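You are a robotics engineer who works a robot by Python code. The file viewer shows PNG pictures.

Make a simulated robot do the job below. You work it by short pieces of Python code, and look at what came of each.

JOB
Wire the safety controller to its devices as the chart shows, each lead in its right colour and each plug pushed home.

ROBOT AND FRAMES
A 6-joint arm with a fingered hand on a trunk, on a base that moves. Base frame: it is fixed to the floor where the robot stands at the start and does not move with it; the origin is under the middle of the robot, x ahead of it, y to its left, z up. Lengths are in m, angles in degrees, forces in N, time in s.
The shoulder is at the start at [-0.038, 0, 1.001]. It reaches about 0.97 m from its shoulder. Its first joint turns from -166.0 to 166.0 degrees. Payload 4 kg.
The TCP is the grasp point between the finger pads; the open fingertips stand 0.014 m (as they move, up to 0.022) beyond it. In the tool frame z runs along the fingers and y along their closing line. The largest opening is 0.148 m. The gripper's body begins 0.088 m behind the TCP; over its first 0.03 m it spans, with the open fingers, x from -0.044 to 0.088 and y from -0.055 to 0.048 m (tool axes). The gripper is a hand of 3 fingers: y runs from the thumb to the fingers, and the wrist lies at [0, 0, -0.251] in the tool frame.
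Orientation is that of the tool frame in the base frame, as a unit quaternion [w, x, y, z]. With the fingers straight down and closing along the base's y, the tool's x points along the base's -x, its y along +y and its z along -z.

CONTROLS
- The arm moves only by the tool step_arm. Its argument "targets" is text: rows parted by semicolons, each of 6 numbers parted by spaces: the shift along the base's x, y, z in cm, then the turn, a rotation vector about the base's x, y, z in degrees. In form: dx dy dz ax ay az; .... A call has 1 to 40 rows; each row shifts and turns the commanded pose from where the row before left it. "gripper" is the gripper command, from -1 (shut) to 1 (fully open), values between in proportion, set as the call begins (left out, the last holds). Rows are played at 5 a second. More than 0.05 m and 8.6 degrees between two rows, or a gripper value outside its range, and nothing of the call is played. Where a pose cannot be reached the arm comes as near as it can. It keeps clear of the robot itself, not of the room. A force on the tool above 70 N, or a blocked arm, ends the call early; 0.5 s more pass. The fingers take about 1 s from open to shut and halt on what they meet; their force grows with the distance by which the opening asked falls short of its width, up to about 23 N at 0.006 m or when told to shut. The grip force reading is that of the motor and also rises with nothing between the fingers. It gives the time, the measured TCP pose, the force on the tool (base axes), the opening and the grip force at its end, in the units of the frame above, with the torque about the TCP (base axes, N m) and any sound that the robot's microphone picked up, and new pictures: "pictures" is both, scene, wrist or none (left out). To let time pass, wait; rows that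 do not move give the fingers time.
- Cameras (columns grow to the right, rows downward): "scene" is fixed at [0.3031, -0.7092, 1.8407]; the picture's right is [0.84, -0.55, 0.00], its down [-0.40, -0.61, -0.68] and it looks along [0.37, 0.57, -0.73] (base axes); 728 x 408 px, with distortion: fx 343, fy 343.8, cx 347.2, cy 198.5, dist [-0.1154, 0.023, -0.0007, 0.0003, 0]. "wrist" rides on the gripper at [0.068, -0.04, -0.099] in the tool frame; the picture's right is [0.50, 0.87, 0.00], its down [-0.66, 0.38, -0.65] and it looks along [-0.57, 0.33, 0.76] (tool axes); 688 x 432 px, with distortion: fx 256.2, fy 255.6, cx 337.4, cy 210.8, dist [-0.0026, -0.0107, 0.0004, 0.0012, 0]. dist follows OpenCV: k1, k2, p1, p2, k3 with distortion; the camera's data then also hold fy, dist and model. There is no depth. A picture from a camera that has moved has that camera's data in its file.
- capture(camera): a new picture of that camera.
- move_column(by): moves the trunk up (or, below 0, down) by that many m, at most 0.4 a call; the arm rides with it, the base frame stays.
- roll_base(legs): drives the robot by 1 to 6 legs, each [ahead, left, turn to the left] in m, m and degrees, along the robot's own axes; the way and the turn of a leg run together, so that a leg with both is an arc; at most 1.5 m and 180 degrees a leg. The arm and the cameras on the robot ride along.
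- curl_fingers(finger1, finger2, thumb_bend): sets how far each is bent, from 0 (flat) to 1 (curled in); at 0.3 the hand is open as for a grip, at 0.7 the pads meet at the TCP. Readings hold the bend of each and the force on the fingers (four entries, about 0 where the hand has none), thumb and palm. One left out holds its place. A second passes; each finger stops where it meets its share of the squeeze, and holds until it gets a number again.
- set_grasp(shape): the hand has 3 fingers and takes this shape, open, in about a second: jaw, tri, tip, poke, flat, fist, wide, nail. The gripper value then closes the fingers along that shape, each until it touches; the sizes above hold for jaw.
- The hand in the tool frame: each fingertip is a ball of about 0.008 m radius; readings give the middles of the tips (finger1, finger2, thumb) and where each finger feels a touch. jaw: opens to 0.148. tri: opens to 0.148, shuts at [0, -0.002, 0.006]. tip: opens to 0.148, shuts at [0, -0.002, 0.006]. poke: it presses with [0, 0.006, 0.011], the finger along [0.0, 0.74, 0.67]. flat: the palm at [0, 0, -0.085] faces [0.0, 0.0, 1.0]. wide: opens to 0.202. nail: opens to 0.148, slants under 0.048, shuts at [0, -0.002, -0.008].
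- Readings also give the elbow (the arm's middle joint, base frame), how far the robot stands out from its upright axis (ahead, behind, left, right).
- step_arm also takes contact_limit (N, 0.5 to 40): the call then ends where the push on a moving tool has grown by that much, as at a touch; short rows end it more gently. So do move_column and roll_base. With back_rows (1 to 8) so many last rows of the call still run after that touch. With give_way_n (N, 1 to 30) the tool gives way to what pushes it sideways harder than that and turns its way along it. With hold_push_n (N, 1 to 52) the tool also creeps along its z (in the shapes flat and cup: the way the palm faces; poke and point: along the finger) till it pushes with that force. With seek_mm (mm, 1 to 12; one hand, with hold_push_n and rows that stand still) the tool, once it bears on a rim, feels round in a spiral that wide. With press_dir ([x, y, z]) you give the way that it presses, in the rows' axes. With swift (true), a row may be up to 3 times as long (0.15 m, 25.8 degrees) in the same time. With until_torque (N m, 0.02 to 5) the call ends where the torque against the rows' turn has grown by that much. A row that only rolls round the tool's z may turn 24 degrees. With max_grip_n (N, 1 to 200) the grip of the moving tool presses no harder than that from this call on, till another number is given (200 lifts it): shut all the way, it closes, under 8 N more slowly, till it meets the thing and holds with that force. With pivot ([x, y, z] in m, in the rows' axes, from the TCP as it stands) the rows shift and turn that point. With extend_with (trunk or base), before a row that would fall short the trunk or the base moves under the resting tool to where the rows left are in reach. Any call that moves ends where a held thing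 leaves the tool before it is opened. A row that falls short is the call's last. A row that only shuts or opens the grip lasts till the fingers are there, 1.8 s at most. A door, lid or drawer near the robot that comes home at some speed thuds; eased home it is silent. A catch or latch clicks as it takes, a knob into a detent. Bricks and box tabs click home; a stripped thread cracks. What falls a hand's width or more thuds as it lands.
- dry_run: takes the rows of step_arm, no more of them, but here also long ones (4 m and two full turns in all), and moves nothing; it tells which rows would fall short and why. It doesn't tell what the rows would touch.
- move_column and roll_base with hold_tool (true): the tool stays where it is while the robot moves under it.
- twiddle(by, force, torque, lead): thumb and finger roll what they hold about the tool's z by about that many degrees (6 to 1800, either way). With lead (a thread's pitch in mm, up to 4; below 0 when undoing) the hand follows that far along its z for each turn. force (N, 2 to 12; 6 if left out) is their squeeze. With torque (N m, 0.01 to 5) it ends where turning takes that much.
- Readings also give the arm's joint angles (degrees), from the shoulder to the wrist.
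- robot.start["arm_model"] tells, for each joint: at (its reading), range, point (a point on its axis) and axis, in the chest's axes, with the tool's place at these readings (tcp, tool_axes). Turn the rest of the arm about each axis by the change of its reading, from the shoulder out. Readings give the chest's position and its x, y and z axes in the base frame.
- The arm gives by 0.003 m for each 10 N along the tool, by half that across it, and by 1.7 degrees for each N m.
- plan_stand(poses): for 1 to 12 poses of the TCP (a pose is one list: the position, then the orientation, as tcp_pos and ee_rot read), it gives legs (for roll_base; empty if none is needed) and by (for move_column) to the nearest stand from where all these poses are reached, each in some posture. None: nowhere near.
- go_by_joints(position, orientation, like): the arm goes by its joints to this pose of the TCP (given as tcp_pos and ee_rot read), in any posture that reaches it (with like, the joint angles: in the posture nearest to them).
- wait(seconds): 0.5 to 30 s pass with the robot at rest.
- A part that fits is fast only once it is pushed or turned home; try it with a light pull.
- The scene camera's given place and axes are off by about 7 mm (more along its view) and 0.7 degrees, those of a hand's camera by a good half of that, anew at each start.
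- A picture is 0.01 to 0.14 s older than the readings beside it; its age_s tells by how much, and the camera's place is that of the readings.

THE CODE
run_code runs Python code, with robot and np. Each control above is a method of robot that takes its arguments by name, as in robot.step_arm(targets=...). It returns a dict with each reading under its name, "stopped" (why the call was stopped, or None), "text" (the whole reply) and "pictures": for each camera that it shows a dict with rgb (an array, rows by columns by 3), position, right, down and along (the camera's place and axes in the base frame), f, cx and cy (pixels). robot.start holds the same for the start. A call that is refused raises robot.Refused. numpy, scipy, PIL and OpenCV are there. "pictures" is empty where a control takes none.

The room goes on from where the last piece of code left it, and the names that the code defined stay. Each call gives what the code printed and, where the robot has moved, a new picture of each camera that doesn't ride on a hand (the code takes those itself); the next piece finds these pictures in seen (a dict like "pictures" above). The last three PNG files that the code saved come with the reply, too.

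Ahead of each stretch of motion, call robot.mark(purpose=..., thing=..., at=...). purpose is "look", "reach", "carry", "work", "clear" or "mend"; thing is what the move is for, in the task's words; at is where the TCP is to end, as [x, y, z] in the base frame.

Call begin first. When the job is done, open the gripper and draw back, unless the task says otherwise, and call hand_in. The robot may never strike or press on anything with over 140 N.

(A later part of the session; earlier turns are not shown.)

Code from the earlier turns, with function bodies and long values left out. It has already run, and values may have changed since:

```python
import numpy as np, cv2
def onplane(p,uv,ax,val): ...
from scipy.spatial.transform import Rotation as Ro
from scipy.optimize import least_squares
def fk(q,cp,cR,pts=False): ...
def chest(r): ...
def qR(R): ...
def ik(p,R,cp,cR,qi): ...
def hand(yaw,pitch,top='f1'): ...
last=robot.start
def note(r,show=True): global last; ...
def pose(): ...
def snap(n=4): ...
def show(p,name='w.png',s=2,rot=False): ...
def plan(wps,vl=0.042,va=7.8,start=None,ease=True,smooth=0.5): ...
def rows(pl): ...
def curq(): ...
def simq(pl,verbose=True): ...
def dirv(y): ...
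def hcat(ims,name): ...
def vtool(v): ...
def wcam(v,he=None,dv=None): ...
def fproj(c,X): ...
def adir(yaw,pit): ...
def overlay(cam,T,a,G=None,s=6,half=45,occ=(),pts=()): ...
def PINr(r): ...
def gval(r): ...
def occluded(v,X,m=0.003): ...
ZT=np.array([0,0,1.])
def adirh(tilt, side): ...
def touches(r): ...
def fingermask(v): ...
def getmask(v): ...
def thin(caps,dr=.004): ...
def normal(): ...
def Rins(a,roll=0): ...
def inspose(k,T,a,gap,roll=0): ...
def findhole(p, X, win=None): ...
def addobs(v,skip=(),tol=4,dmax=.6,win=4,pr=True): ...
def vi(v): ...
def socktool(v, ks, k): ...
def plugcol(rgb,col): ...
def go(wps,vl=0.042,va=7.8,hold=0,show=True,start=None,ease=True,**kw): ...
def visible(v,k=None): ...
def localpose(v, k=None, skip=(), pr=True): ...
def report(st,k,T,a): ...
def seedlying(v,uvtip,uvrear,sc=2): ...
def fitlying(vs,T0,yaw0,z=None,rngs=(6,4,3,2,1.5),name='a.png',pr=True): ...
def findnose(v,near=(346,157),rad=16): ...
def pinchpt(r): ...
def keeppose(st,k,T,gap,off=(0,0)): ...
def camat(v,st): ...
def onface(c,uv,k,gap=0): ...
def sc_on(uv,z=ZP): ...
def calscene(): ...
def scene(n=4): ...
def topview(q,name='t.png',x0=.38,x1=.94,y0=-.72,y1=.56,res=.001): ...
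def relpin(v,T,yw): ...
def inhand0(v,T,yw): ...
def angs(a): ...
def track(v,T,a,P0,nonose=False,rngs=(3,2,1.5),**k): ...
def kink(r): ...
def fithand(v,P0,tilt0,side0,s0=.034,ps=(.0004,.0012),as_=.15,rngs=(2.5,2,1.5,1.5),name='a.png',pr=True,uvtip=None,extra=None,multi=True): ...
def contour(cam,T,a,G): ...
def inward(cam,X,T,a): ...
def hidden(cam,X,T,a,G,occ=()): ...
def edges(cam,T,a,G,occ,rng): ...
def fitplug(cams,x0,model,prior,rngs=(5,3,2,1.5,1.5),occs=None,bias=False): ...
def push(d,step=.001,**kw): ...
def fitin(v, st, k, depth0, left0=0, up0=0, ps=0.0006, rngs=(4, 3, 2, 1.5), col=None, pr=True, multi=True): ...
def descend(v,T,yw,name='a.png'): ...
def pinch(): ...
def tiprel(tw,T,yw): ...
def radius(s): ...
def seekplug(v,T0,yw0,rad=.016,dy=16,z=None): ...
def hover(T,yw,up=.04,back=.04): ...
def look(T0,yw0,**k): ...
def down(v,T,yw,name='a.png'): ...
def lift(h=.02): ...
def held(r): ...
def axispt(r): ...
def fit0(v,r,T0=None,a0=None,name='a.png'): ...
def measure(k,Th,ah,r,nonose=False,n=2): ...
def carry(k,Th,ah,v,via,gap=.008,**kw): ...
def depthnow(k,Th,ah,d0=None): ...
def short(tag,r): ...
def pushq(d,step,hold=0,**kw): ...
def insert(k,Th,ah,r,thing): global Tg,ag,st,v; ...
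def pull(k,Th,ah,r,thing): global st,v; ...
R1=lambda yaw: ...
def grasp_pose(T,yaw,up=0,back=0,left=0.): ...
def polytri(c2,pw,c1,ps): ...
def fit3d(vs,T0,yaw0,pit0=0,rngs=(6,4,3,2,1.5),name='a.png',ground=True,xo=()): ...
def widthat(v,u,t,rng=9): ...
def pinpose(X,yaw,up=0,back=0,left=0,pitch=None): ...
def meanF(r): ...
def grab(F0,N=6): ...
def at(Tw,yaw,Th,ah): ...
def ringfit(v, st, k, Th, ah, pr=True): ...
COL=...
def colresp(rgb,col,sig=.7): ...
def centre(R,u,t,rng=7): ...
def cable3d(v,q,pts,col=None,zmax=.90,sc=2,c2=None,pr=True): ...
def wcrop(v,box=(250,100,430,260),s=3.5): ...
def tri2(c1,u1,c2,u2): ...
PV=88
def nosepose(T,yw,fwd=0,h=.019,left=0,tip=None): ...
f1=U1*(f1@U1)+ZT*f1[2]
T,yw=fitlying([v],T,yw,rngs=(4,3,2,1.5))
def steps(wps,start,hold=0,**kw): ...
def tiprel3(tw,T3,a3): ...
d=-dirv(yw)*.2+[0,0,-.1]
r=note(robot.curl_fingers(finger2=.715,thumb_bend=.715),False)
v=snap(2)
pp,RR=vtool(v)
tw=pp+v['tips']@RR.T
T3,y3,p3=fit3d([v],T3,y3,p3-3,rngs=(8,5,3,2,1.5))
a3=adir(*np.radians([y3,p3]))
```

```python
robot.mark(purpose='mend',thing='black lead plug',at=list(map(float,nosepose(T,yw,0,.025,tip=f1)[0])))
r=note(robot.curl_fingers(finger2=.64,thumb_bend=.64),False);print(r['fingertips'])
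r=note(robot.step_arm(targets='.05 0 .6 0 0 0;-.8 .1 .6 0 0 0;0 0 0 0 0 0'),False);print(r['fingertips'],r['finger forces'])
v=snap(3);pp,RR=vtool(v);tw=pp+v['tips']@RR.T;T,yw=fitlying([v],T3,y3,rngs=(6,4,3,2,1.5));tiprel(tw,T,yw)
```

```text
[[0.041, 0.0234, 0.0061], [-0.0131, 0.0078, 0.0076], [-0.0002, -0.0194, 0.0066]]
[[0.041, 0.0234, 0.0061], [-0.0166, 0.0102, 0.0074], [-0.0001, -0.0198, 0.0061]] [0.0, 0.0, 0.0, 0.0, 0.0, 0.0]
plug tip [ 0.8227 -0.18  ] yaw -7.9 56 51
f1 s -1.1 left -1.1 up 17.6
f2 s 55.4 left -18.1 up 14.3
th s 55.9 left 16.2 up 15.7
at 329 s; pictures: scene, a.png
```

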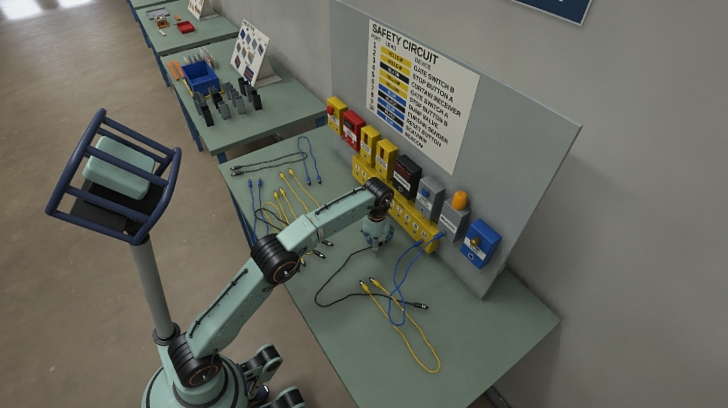

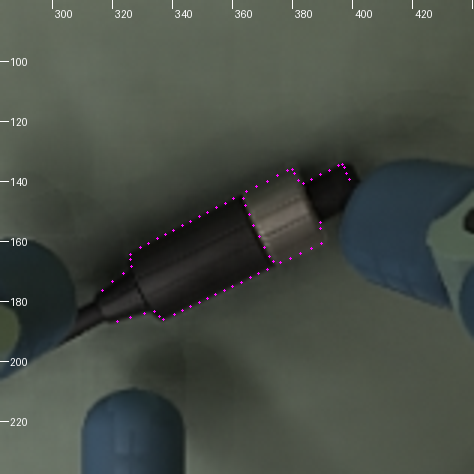

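```python
robot.mark(purpose='reach',thing='black lead plug: tip it up by its nose',at=list(map(float,nosepose(T,yw,.002,.0135,tip=f1)[0])))
r=steps([nosepose(T,yw,f,h,tip=f1) for f,h in((-.0016,.022),(-.0016,.0183),(.0002,.0158),(.002,.0135))],vtool(v),hold=2);short('press',r);print(touches(r),r['fingertips'])
v=snap(2);pp,RR=vtool(v);tw=pp+v['tips']@RR.T
T3,y3,p3=fit3d([v],T+[0,0,-.002]+dirv(yw)*.001,yw,-16,rngs=(8,5,3,2,1.5));print(tw.round(4))
a3=adir(*np.radians([y3,p3]));tiprel3(tw,T3,a3)
```

```text
press | t 330.8 stop False F [2.8, 0.1, 4.0] ff [4.3, 0.0, 0.1, 0.0, 0.1, 0.0] []
[[0.0393, 0.0216, 0.0097], None, None] [[0.041, 0.0234, 0.0061], [-0.0169, 0.0108, 0.0064], [-0.0001, -0.0198, 0.0061]]
tip [ 0.8238 -0.18    0.8546] yaw -7.3 pitch -17.6 53 49 cone [ 0.7794 -0.1744  0.8688]
[[ 0.8247 -0.1806  0.8648]
 [ 0.7664 -0.1908  0.8622]
 [ 0.7703 -0.1561  0.8625]]
f1 s 2.2 left -0.4 up 10.0
f2 s 55.3 left -18.0 up -9.6
th s 55.8 left 17.0 up -9.4
at 331 s; pictures: scene, a.png
```

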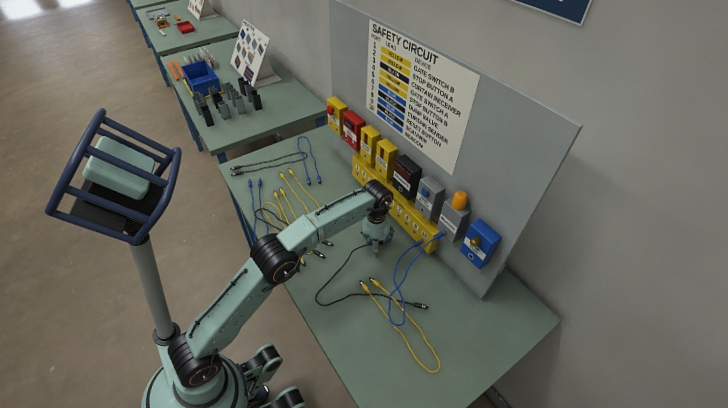

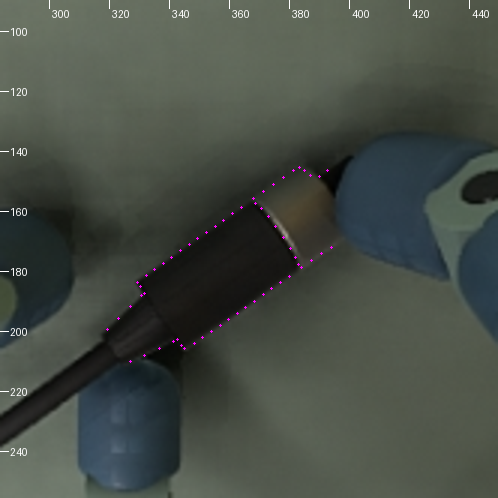

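```python
r=note(robot.curl_fingers(finger2=.715,thumb_bend=.715),False);short('pair',r);print(touches(r),r['fingertips'])
v=snap(2);pp,RR=vtool(v);tw=pp+v['tips']@RR.T
T3,y3,p3=fit3d([v],T3,y3,p3,rngs=(6,4,3,2,1.5));a3=adir(*np.radians([y3,p3]));tiprel3(tw,T3,a3);show(v,'b.png')
```

```text
pair | t 332.1 stop False F [0.1, -0.4, 1.9] ff [2.1, 0.1, 0.0, 0.0, 0.0, 0.1] []
[[0.0383, 0.021, 0.0106], None, None] [[0.0419, 0.0239, 0.0048], [-0.0088, 0.0046, 0.0069], [0.0008, -0.0066, 0.0065]]
tip [ 0.8222 -0.1777  0.8547] yaw -4.1 pitch -20.1 52 49 cone [ 0.7782 -0.1746  0.8709]
f1 s -0.3 left -1.7 up 10.8
f2 s 48.9 left -6.9 up -11.6
th s 45.7 left 7.4 up -9.8
at 332 s; pictures: scene, a.png, b.png
```

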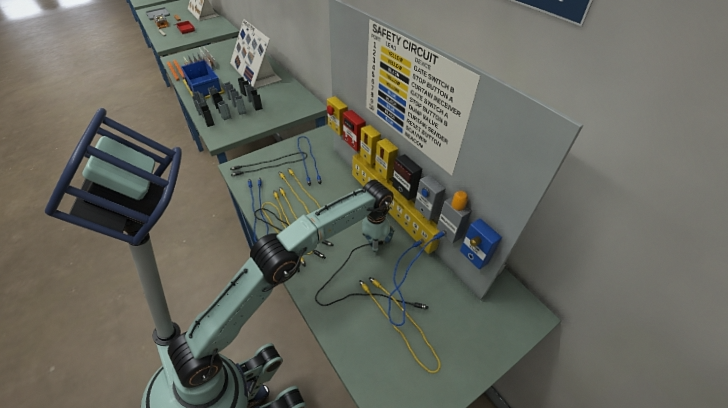

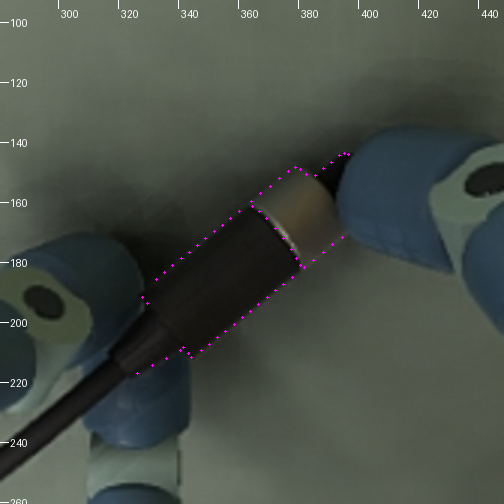

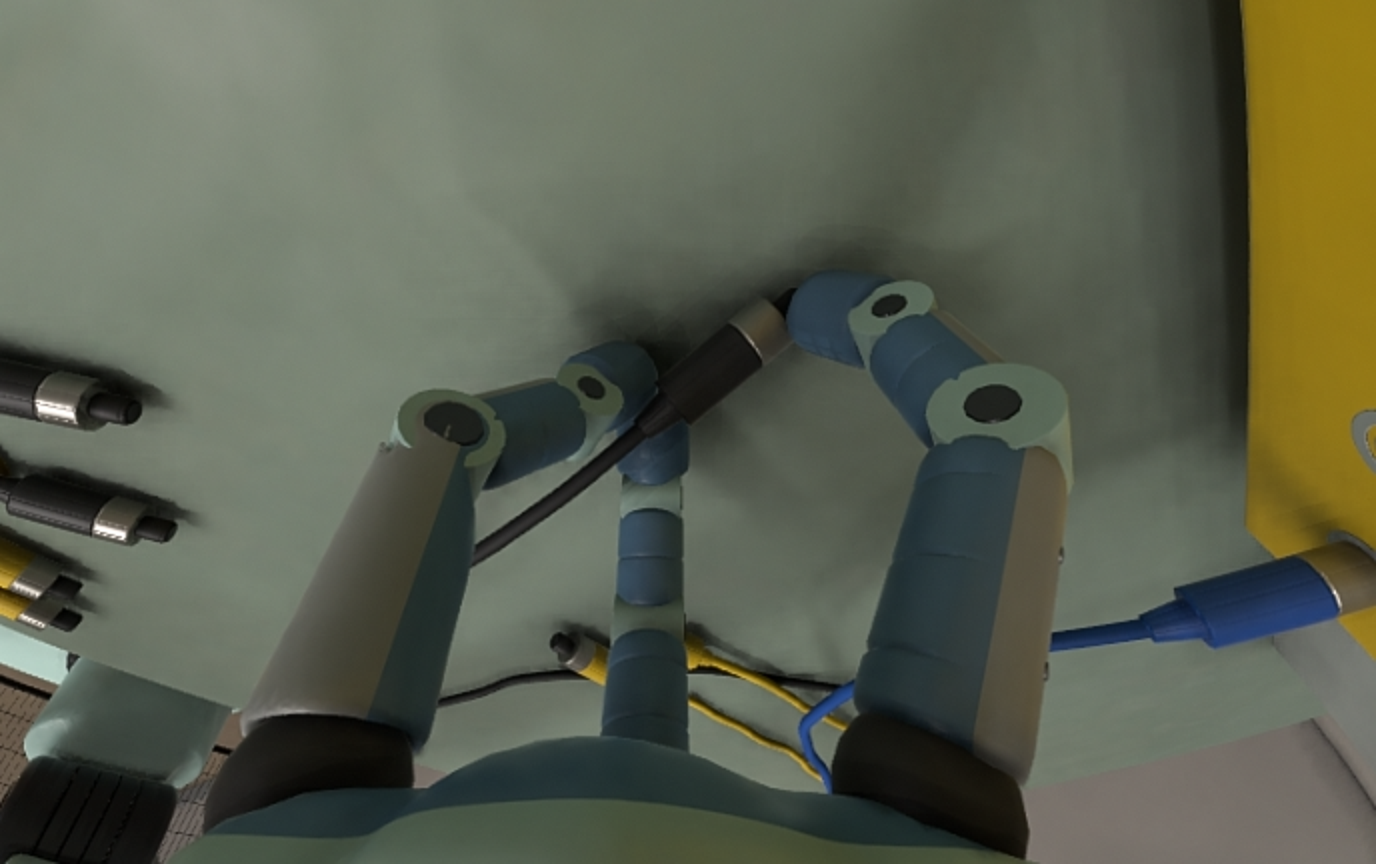

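```python
def lean(v,yw,p0=PV,p1=36):
    pp,RR=vtool(v);M=v['tips'][1:].mean(0);X=pp+RR@M;wps=[]
    for f in np.array([.08,.22,.37,.52,.67,.82,.94,1]):
        R=hand(yw,p0+(p1-p0)*f);wps.append((X+(dirv(yw)*.005+[0,0,.007])*f-R@M,R))
    return steps(wps,(pp,RR))
r=lean(v,yw);short('leaned',r);print(r['fingertips'])
v=snap(1);ia=wcrop(v)
r=note(robot.step_arm(targets=';'.join(['0 0 0 0 0 0']*5),gripper=-1,max_grip_n=14),False);short('tripod',r);print(touches(r),r['fingertips'])
v=snap(2);ib=wcrop(v);hcat([ia,ib],'b.png')
```

```text
leaned | t 334.3 stop False F [0.6, 0.9, -0.4] ff [0.1, 0.2, 0.0, 0.1, 0.2, 0.0] []
[[0.0428, 0.0236, 0.0057], [-0.0056, 0.0023, 0.0049], [0.0, -0.0069, 0.0051]]
tripod | t 335.8 stop False F [-0.8, 0.4, 0.6] ff [0.0, 0.0, 0.1, 0.0, 0.1, 0.0] []
None [[0.0271, 0.0158, 0.0063], [-0.0042, 0.0041, 0.0075], [0.0001, -0.0041, 0.0081]]
at 336 s; pictures: scene, b.png
```

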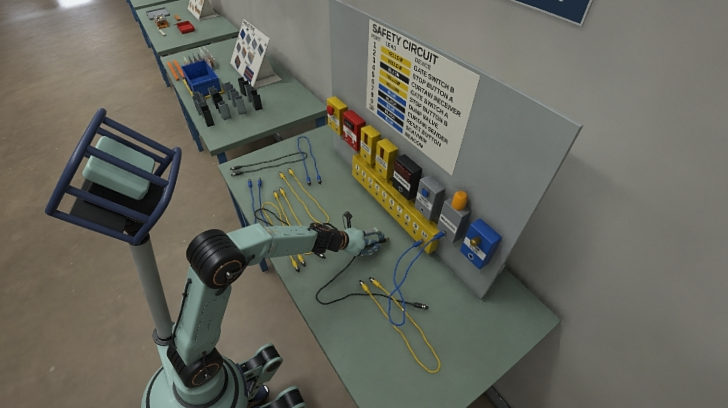

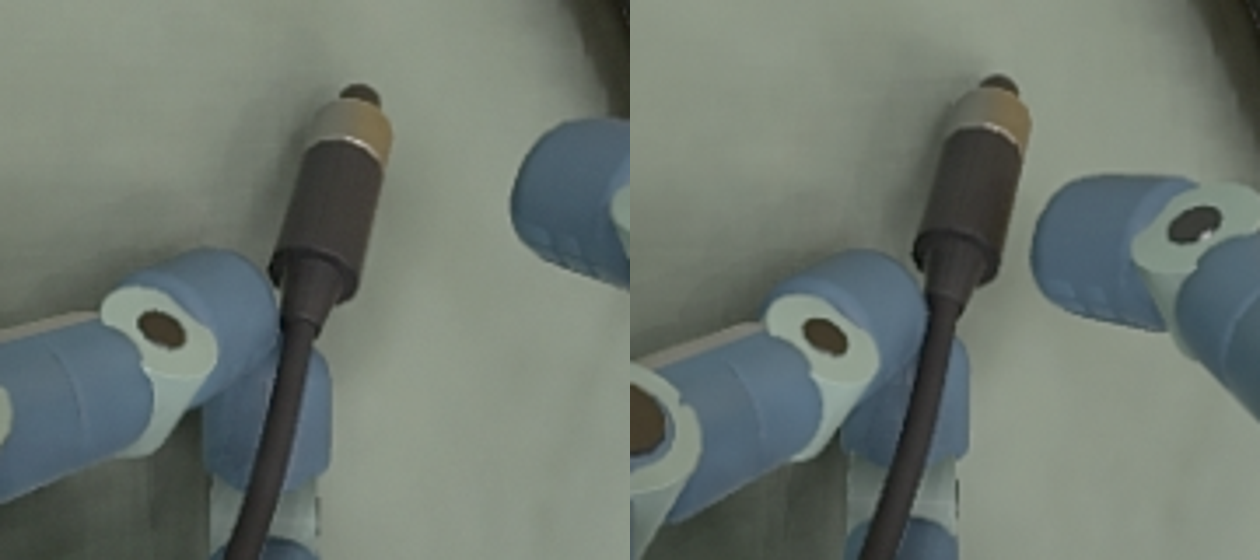

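```python
r=note(robot.wait(seconds=.5),False);short('now',r);print(touches(r),r['fingertips'],r['opening'])
v=snap(2);pp,RR=vtool(v);tw=pp+v['tips']@RR.T
T0=onplane(wcam(v),np.array([355.,125.]),2,.8545)
T3,y3,p3=fit3d([v],T0,yw,-22,rngs=(6,4,3,2,1.5));a3=adir(*np.radians([y3,p3]));tiprel3(tw,T3,a3);wcrop(v).save('b.png')
```

```text
now | t 336.3 stop False F [0.7, -1.5, -0.8] ff [0.0, 0.0, 0.0, 0.0, 0.0, 0.0] []
None [[0.0221, 0.0121, 0.0053], [-0.0042, 0.0041, 0.0075], [0.0001, -0.0041, 0.0081]] 0.0002
tip [ 0.8428 -0.1824  0.8525] yaw -9.7 pitch -25.7 56 47 cone [ 0.801  -0.1753  0.8729]
f1 s 61.0 left -2.4 up 14.7
f2 s 63.6 left -9.2 up -11.9
th s 63.3 left 0.1 up -12.5
at 336 s; pictures: scene, a.png, b.png
```

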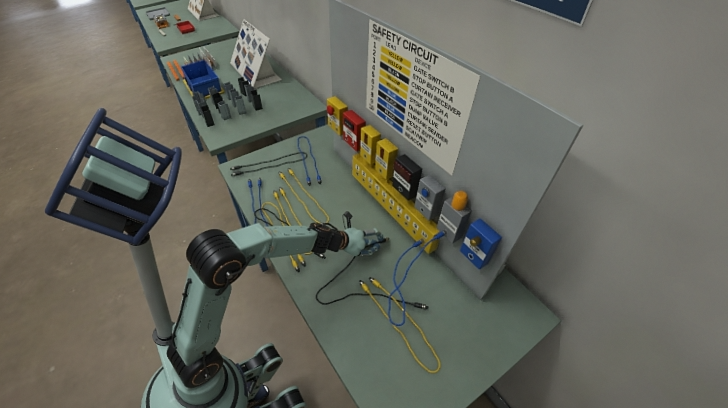

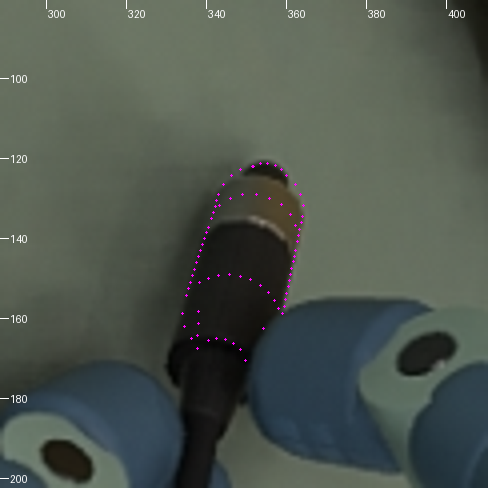

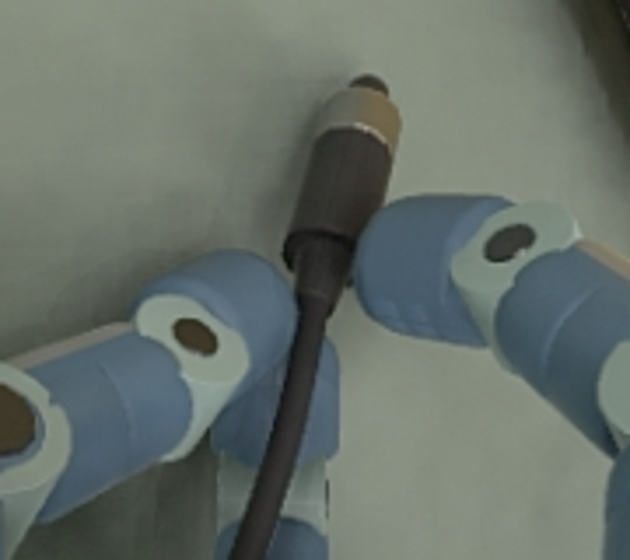

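```python
def lowest(T,a):
    cp=np.sqrt(1-a[2]**2);return min(T[2]-.0034*cp,T[2]-.0081*a[2]-.00718*cp,T[2]-.0413*a[2]-.00718*cp)
def seedtilt(v,utip,uend,yaw0,pit0=-20):
    c=wcam(v);T0=onplane(c,np.array(utip,float),2,.855)
    def f(x):
        a=adir(x[3],x[4]);return np.r_[fproj(c,x[:3])[0]-utip,fproj(c,x[:3]-a*.0511)[0]-uend,(lowest(x[:3],a)-.8503)/.0003]
    x=least_squares(f,np.r_[T0,np.radians([yaw0,pit0])],x_scale='jac').x;return x[:3],np.degrees(x[3]),np.degrees(x[4])
T0,y0,p0=seedtilt(v,np.array([355.3,124.5]),np.array([339.5,186.]),yw);print(T0,y0,p0)
T3,y3,p3=fit3d([v],T0,y0,p0,rngs=(2,1.5,1.5));a3=adir(*np.radians([y3,p3]));tiprel3(tw,T3,a3)
```

```text
[ 0.84155203 -0.1799101   0.85512855] 3.2624353581390735 -15.06131348975282
tip [ 0.8396 -0.1794  0.8565] yaw 1.8 pitch -15.8 69 63 cone [ 0.7944 -0.1808  0.8693]
f1 s 53.1 left 4.1 up 22.1
f2 s 61.3 left 0.2 up -3.9
th s 59.3 left 9.3 up -4.1
at 336 s; pictures: a.png
```

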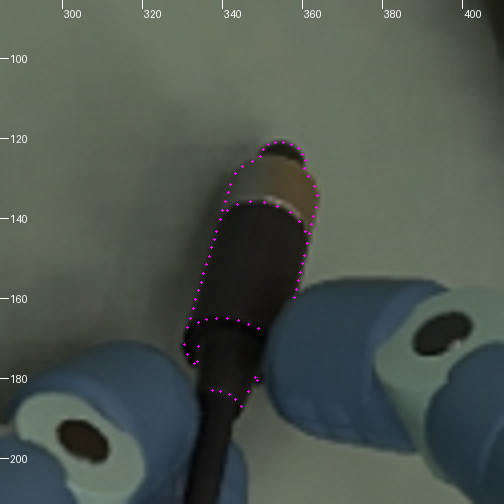

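```python
r=note(robot.step_arm(targets=';'.join(['.15 0 -.05 0 0 0']*3+['0 0 0 0 0 0']*4)),False);short('closed',r);print(touches(r),r['fingertips'])
v=snap(1);ia=wcrop(v)
robot.mark(purpose='carry',thing='black lead plug to port 9',at=[.83,-.234,.925])
p0,R0=pose()
r=go([(p0+[0,-.005,.035],hand(-4,22))],vl=.015,va=6,hold=1,show=False);short('lifted',r);print(touches(r),r['fingertips'])
v=snap(3);ib=wcrop(v);hcat([ia,ib],'b.png')
```

```text
closed | t 337.9 stop False F [-0.1, 0.0, 0.6] ff [1.9, 0.0, 0.0, 0.0, 0.0, 0.0] []
[[0.008, 0.0061, 0.0093], None, None] [[0.0139, 0.0075, 0.0061], [-0.0042, 0.0041, 0.0075], [0.0, -0.0033, 0.0082]]
lifted | t 338.8 stop False F [0.0, 0.3, -0.9] ff [1.9, 0.0, 0.0, 0.1, 0.0, 0.1] []
[[0.0086, 0.0064, 0.0089], None, None] [[0.0139, 0.0075, 0.0061], [-0.0042, 0.0041, 0.0075], [0.0, -0.0033, 0.0082]]
at 339 s; pictures: scene, b.png
```

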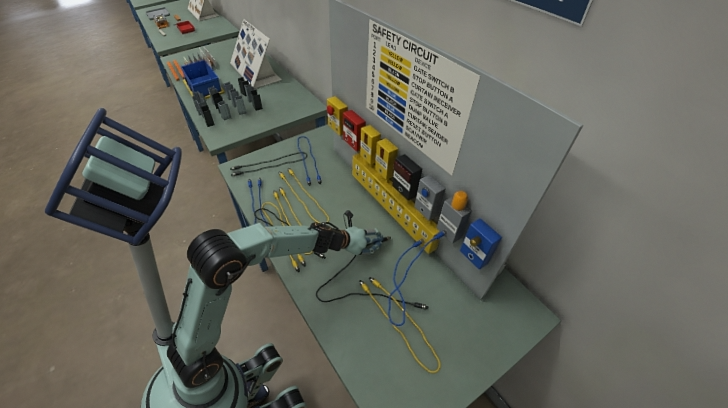

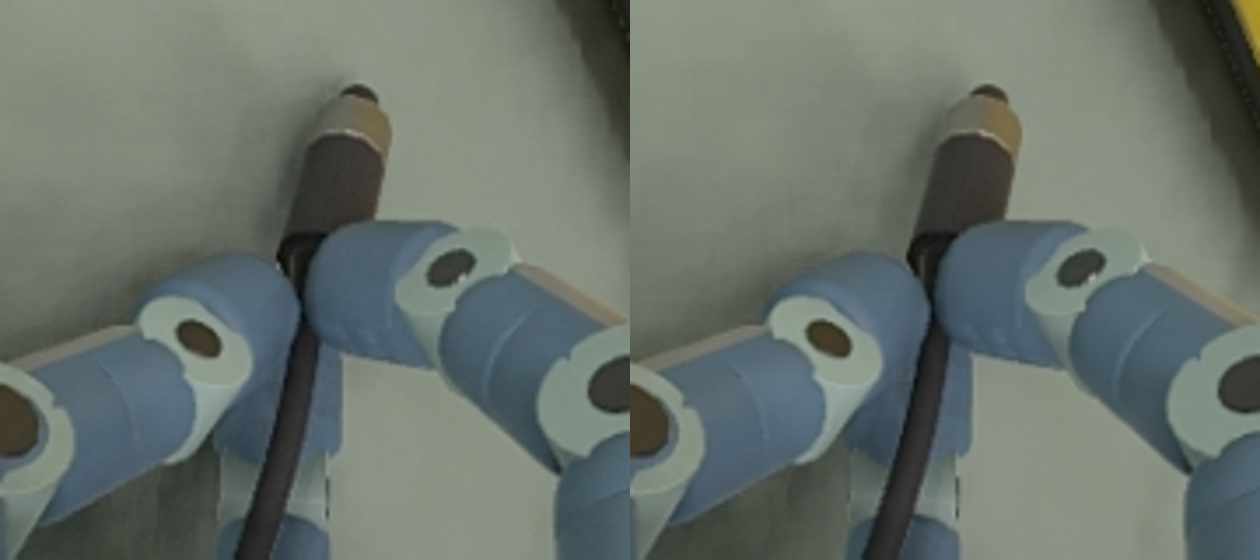

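```python
def tripodpt(r):
    tp=np.array(r['fingertips']);m=(tp[1]+tp[2])/2;return m+(tp[0]-m)*.47+ZT*.001
P3=tripodpt(r);print(P3)
for t0 in (14,22):
    Th,ah,im=fithand(v,P3,t0,3,s0=.056,uvtip=np.array([352.3,127.]),ps=(.001,.001),as_=.3,name='a.png',rngs=(2.5,2,1.5,1.5))
k='9'
if fithand.sc>35:
    r=carry(k,Th,ah,v,[],gap=.011,vl=.025,va=6);print(touches(r),r['fingertips'])
    v=snap(4);show(v,'b.png')
    Th,ah,im=track(v,Th,ah,tripodpt(r),ps=(.001,.001),as_=.3);im.save('a.png');st=localpose(v,k);st=ringfit(v,st,k,Th,ah);e=report(st,k,Th,ah)
```

```text
[0.00542   0.003737  0.0080275]
tip tool [0.0208 0.0061 0.0587] uv [352.3 128.9] tilt 16.5 side 6.8 s 0.0529 pinch-axis l 0.6 h 0.5 sc 53.2 61 bias [-0.12]
tip tool [0.0208 0.0061 0.0586] uv [352.3 128.9] tilt 16.5 side 6.8 s 0.0529 pinch-axis l 0.6 h 0.5 sc 53.3 60 bias [-0.1]
n 5 q end [  -6.   11.  102. -109.   19.  172.] min [ -10.    8.  102. -109.   17.  172.] max [  -6.   11.  108. -104.   20.  172.] maxstep [1. 1. 2. 2. 1. 0.] err 0.250
carried None 339.2 [1.9, 0.0, 0.0, 0.1, 0.0, 0.1] [-0.5, 0.0, -0.8] [-10.0, 8.2, 0.0, 108.1, -104.9, 16.3, 173.3]
[[0.0082, 0.0065, 0.0092], None, None] [[0.0139, 0.0075, 0.0061], [-0.0042, 0.0041, 0.0075], [0.0, -0.0033, 0.0082]]
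tip tool [0.0207 0.0061 0.0588] uv [352.3 128.9] tilt 16.4 side 6.8 s 0.0530 pinch-axis l 0.7 h 0.5 sc 54.2 61 bias [-0.09]
holes ['8', '9'] shift [0.5 0.5 0.4] [ 0.01 -0.    0.01] maxres 0.5
ring shift mm [-0.06  0.09  0.  ] pts [48, 48] score 255
nose rel. hole: in -54.5 left 54.1 up -51.5 mm; axis left 0.3 up -18.1 deg
at 339 s; pictures: scene, b.png, a.png
```

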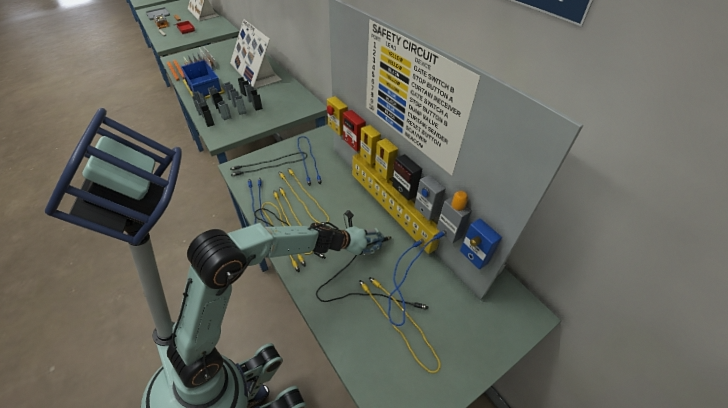

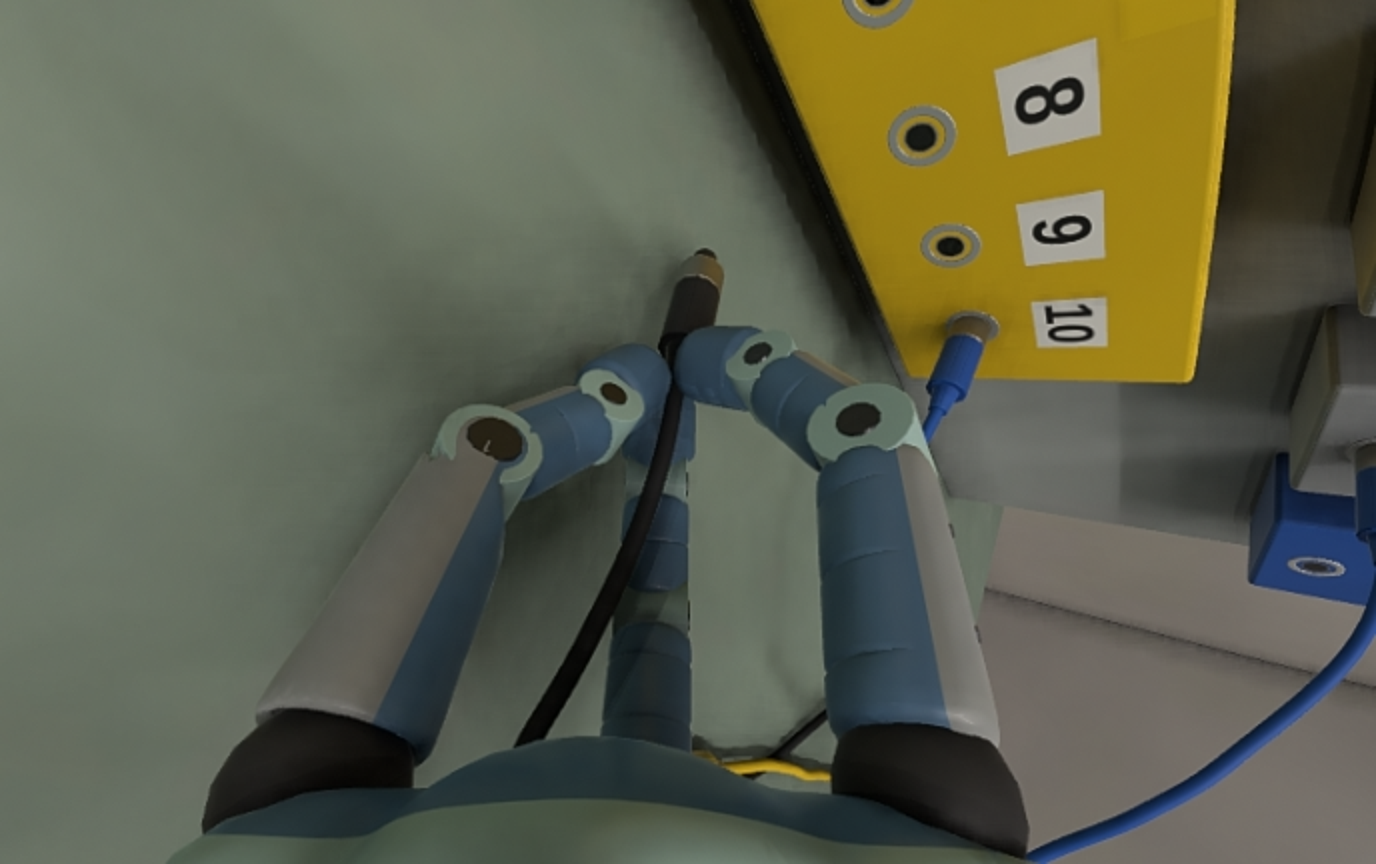

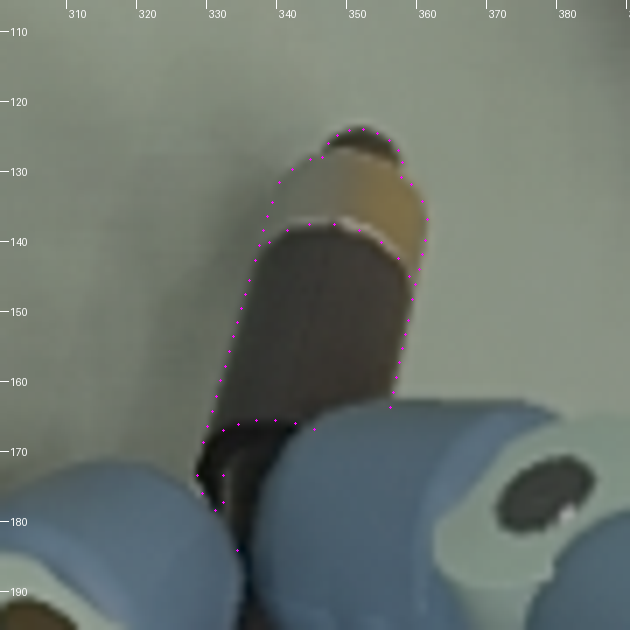

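```python
for roll in (-45,-30,30,45):
    pg,Rg=inspose(k,Th,ah,.011,roll);pa,Ra=inspose(k,Th,ah,.03,roll)
    p0,R0=vtool(v);Rm=Ro.from_rotvec(R0@ah*np.radians(roll*.6)).as_matrix()@R0
    print(roll,'cam z',(pg+Rg@[.068,-.04,-.099]).round(3));simq(plan([(p0+[0,-.005,.025],Rm),(pa,Ra),(pg,Rg),inspose(k,Th,ah,-.015,roll)],vl=.025,va=6,start=vtool(v)))
```

```text
-45 cam z [ 0.749 -0.132  0.899]
n 13 q end [  -8.   20.  105. -146.   48.  170.] min [ -13.    8.  105. -146.   18.  150.] max [  -8.   20.  114. -103.   51.  171.] maxstep [ 1.  2.  4. 10.  5.  7.] err 0.000
-30 cam z [ 0.749 -0.131  0.926]
n 10 q end [  -8.   18.  103. -135.   40.  172.] min [ -12.    7.  103. -135.   18.  156.] max [  -8.   18.  111. -101.   42.  172.] maxstep [ 1.  2.  4. 14.  5. 11.] err 0.107
30 cam z [ 0.748 -0.19   1.008]
n 10 q end [  2.  14. 105.  -6. -25.  95.] min [ -10.    6.  105. -101.  -28.   83.] max [  2.  14. 113.   3.  15. 172.] maxstep [ 2.  2.  6. 90. 20. 89.] err 0.094
45 cam z [ 0.748 -0.215  1.016]
n 12 q end [  4.  15. 105. -21. -28. 121.] min [ -10.    5.  105. -101.  -31.   89.] max [  4.  15. 113.   3.  15. 172.] maxstep [ 2.  2.  4. 86.  8. 83.] err 0.013
at 339 s; pictures: none, as the robot has not moved
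```

```python
def iks(p,R,qprev,sign=None):
    cp,cR=chest(last);out=[]
    for j4 in(-120,-40,40,120):
        for j5 in(40,-40):
            for j6 in (-100,20,140):
                q_,e=ik(p,R,cp,cR,np.r_[qprev[:3],j4,j5,j6])
                if e<1e-3 and (sign is None or np.sign(q_[4])==sign) and not any(np.abs(q_-o).max()<1 for o in out): out.append(q_)
    out.sort(key=lambda q_:np.abs(q_-qprev)[3:].sum()+400*((np.abs(q_[3])>150)+(np.abs(q_[5])>160)));return out
def jplan(wps,start=None,vl=.042,va=7.8,vj=24,signs=None,pr=True):
    p0,R0=start or pose();cp,cR=chest(last);Q=[ik(p0,R0,cp,cR,curq())[0]]
    for i,(p,R) in enumerate(wps):
        if R is None: Q.append(None);continue
        prev=[q_ for q_ in Q if q_ is not None][-1];sg=None if signs is None else signs[i]
        q_,e=ik(p,R,cp,cR,prev)
        if e>1e-3 or (sg and np.sign(q_[4])!=sg) or np.abs(q_-prev)[3:].max()>100 or abs(q_[5])>160 or abs(q_[3])>150:
            c_=iks(p,R,prev,sg)
            if not c_: raise Exception('out of reach: %s'%np.round(p,3))
            q_=c_[0]
        Q.append(q_)
    P=np.array([p0]+[w[0] for w in wps]);L=np.r_[0,np.cumsum(np.linalg.norm(np.diff(P,axis=0),axis=1)+1e-4)];kn=[i for i,q_ in enumerate(Q) if q_ is not None]
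    W=np.array([[np.interp(l,L[kn],[Q[i][j] for i in kn]) for j in range(6)] for l in L])
    u=np.linspace(0,len(wps),40*len(wps)+1);I=np.arange(len(P));Pd=np.stack([np.interp(u,I,P[:,j]) for j in range(3)],1);Wd=np.stack([np.interp(u,I,W[:,j]) for j in range(6)],1)
    def solve(p,w):
        x=least_squares(lambda x:fk(np.r_[x,w[3:]],cp,cR)[0]-p,w[:3],x_scale=50,xtol=1e-6).x;return np.r_[x,w[3:]]
    Rd=Ro.from_matrix([fk(solve(p,w),cp,cR)[1] for p,w in zip(Pd[::4],Wd[::4])]);Pd,Wd=Pd[::4],Wd[::4]
    dt=np.max([np.linalg.norm(np.diff(Pd,axis=0),axis=1)/vl,np.degrees((Rd[1:]*Rd[:-1].inv()).magnitude())/va,np.abs(np.diff(Wd,axis=0)).max(1)/vj],0)+1e-4
    S=np.r_[0,np.cumsum(dt)];Tt=S[-1];n=int(np.ceil(Tt+1))
    while True:
        sp_=np.ones(n);sp_[0]=sp_[-1]=.5;out=[];QQ=[]
        for x in np.cumsum(sp_)/sp_.sum()*Tt:
            x=min(x,Tt);h=min(1.,x,Tt-x);xs=x+np.linspace(-h,h,7)
            p=np.array([np.interp(xs,S,Pd[:,j]).mean() for j in range(3)]);w=np.array([np.interp(xs,S,Wd[:,j]).mean() for j in range(6)])
            q_=solve(p,w);QQ.append(q_);out.append((p,fk(q_,cp,cR)[1]))
        out[-1]=(np.array(wps[-1][0]),wps[-1][1]);Rr=Ro.from_matrix([R0]+[o[1] for o in out])
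        if np.degrees((Rr[1:]*Rr[:-1].inv()).magnitude()).max()<8.5 and np.linalg.norm(np.diff([p0]+[o[0] for o in out],axis=0),axis=1).max()<.049: break
        n+=1
    jplan.Q=np.array(QQ)
    if pr: print('rows',n,'q end',QQ[-1].round(0),'min',jplan.Q.min(0).round(0),'max',jplan.Q.max(0).round(0),'pitch',[int(np.degrees(np.arcsin(-o[1][2,2]))) for o in out])
    return out,(p0,R0)
def jgo(wps,start=None,hold=0,vl=.042,va=7.8,signs=None,**kw):
    pl=jplan(wps,start,vl,va,signs=signs);L=rows(pl)+['0 0 0 0 0 0']*hold;r=note(robot.step_arm(targets='; '.join(L),**kw),False)
    p,R=pose();jgo.err=np.linalg.norm(p-wps[-1][0]);jgo.ang=np.degrees(Ro.from_matrix(R@wps[-1][1].T).magnitude())
    print('moved | t',r['time'],r['stopped'],'err mm %.1f deg %.1f'%(jgo.err*1e3,jgo.ang),'q',r['joint angles'],'F',r['ft_force'],[l for l in r['text'].split('\n') if 'short' in l or l.startswith('heard')]);return r
pa,Ra=inspose(k,Th,ah,.035);wps=[(pa+[-.01,.02,-.01],None),(pa,Ra),inspose(k,Th,ah,.011)]
pl=jplan(wps,vtool(v),vl=.025,signs=[0,-1,-1]);print(jplan.Q.round(0));print(np.round([p+R@Th for p,R in pl[0]],3))
print(robot.dry_run(targets='; '.join(rows(pl)))['text'])
```

```text
rows 8 q end [ -3.  12. 110.  22. -32.  42.] min [ -8.   6. 106. -92. -33.  42.] max [  2.  12. 115.  22.  12. 160.] pitch [37, 37, 34, 28, 22, 18, 16, 16]
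[[ -8.   8. 107. -92.  12. 160.]
 [ -4.   7. 106. -70.   3. 137.]
 [ -0.   6. 108. -47.  -6. 114.]
 [  2.   7. 111. -25. -15.  91.]
 [  1.   7. 114.  -5. -23.  69.]
 [ -2.   9. 115.  11. -29.  53.]
 [ -3.  11. 113.  21. -33.  42.]
 [ -3.  12. 110.  22. -32.  42.]]
[[ 0.843 -0.183  0.865]
 [ 0.844 -0.188  0.871]
 [ 0.847 -0.194  0.881]
 [ 0.851 -0.203  0.893]
 [ 0.856 -0.215  0.904]
 [ 0.862 -0.226  0.912]
 [ 0.873 -0.234  0.916]
 [ 0.885 -0.234  0.916]]
would fall short: row 3, 4, 5, 6 (row 3: the arm can't take that pose from this posture; short by 0.009 m and 4.0 degrees; another posture of the arm reaches the last pose; with extend_with the robot looks for a place from which the rows are in reach)
fingertips at the last pose, as now bent (base frame): [[0.834, -0.231, 0.927], [0.83, -0.236, 0.91], [0.831, -0.228, 0.909]]
at 339 s; pictures: scene
```

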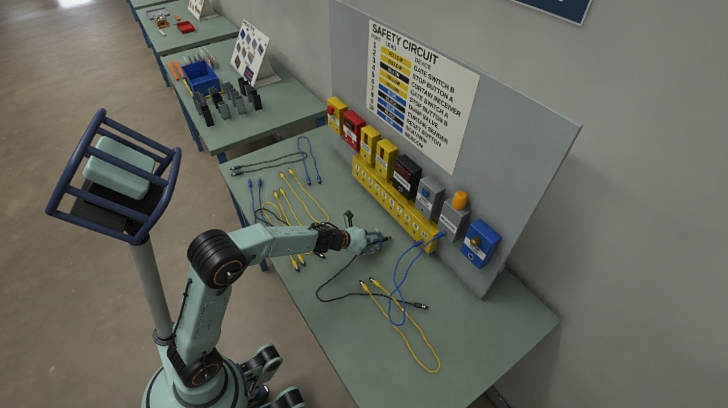

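```python
import inspect
print(Th,ah,k,COL)
cp,cR=chest(last);p0,R0=pose();q_0=ik(p0,R0,cp,cR,curq())[0];print(q_0.round(1),curq())
pI,RI=inspose(k,Th,ah,.011);print(pI,[x.round(0) for x in iks(pI,RI,q_0)])
def solveP(p,w,q3):
    x=least_squares(lambda x:fk(np.r_[x,w],cp,cR)[0]-p,q3,x_scale=50,xtol=1e-6).x;return np.r_[x,w]
def wpath(PW):
    out=[];q3=q_0[:3]
    for p,w in PW:
        q_=solveP(np.array(p),np.array(w,float),q3);q3=q_[:3];out.append((np.array(p),fk(q_,cp,cR)[1]))
    return out
up=np.array([0,0,1.])
for j4c in (-60,-30,0,20):
    PW=[(p0+up*.01+[-.005,0,0],(-85,13,153)),(p0+up*.02+[-.01,0,0],((-85+j4c)/2,9,68-(-85+j4c)/2)),(p0+up*.03+[-.01,0,0],(j4c,4,68-j4c)),(p0+up*.035+[-.01,0,0],(j4c,-4,68-j4c)),(p0+up*.04+[-.01,0,0],(j4c,-10,68-j4c))]
    o=wpath(PW)+[(pI-[.02,0,0],RI)]
    r=robot.dry_run(targets='; '.join(rows((o,(p0,R0)))));print(j4c,r['text'][:700]);print(rows((o,(p0,R0))))
v=snap(3);show(v,'b.png')
```

```text
[0.02068439 0.00614582 0.05877758] [0.30217624 0.03843101 0.95247704] 9 black
[ -10.1    8.2  108.1 -103.6   16.4  172. ] [ -10.     8.2  108.1 -104.9   16.3  173.3]
[ 0.82292298 -0.23082836  0.91220391] [array([ -3.,  12., 110.,  22., -32.,  42.]), array([  -3.,   12.,  110., -158.,   32., -138.])]
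-60 every row is in reach
fingertips at the last pose, as now bent (base frame): [[0.814, -0.231, 0.927], [0.81, -0.237, 0.91], [0.811, -0.229, 0.909]]
['-0.5000 0.0000 1.0000 1.3190 2.7649 1.2585', '-0.5000 0.0000 1.0000 2.3582 0.4055 1.8205', '0.0000 0.0000 1.0000 2.6928 -1.1441 2.1430', '0.0000 0.0000 0.5000 3.5852 -2.5965 2.8896', '0.0000 0.0000 0.5000 2.6863 -2.0691 2.1371', '3.1023 -5.5028 -0.8096 -14.3545 -15.9252 -12.4484']
-30 every row is in reach
fingertips at the last pose, as now bent (base frame): [[0.814, -0.231, 0.927], [0.81, -0.237, 0.91], [0.811, -0.229, 0.909]]
['-0.5000 0.0000 1.0000 1.3190 2.7649 1.2585', '-0.5000 0.0000 1.0000 2.8500 1.6880 2.1515', '0.0000 0.0000 1.0000 2.9521 -1.5283 2.3309', '0.0000 0.0000 0.5000 2.2722 -4.3860 1.6218', '0.0000 0.0000 0.5000 1.7182 -3.3840 1.1744', '3.1023 -5.5028 -0.8096 -12.8494 -13.6828 -10.7871']
0 every row is in reach
fingertips at the last pose, as now bent (base frame): [[0.814, -0.231, 0.927], [0.81, -0.237, 0.91], [0.811, -0.229, 0.909]]
['-0.5000 0.0000 1.0000 1.3190 2.7649 1.2585', '-0.5000 0.0000 1.0000 3.6004 2.7951 2.7174', '0.0000 0.0000 1.0000 3.2414 -2.2656 2.5166', '0.0000 0.0000 0.5000 0.3602 -5.1195 -0.0804', '0.0000 0.0000 0.5000 0.2769 -3.9221 -0.0599', '3.1023 -5.5028 -0.8096 -10.7587 -12.7410 -8.4111']
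20 every row is in reach
fingertips at the last pose, as now bent (base frame): [[0.814, -0.231, 0.927], [0.81, -0.237, 0.91], [0.811, -0.229, 0.909]]
['-0.5000 0.0000 1.0000 1.3190 2.7649 1.2585', '-0.5000 0.0000 1.0000 4.2192 3.3970 3.2074', '0.0000 0.0000 1.0000 3.3499 -2.9704 2.5446', '0.0000 0.0000 0.5000 -0.9971 -4.9115 -1.2326', '0.0000 0.0000 0.5000 -0.7468 -3.7734 -0.8920', '3.1023 -5.5028 -0.8096 -9.3302 -12.9630 -6.7185']
at 339 s; pictures: scene, b.png
```

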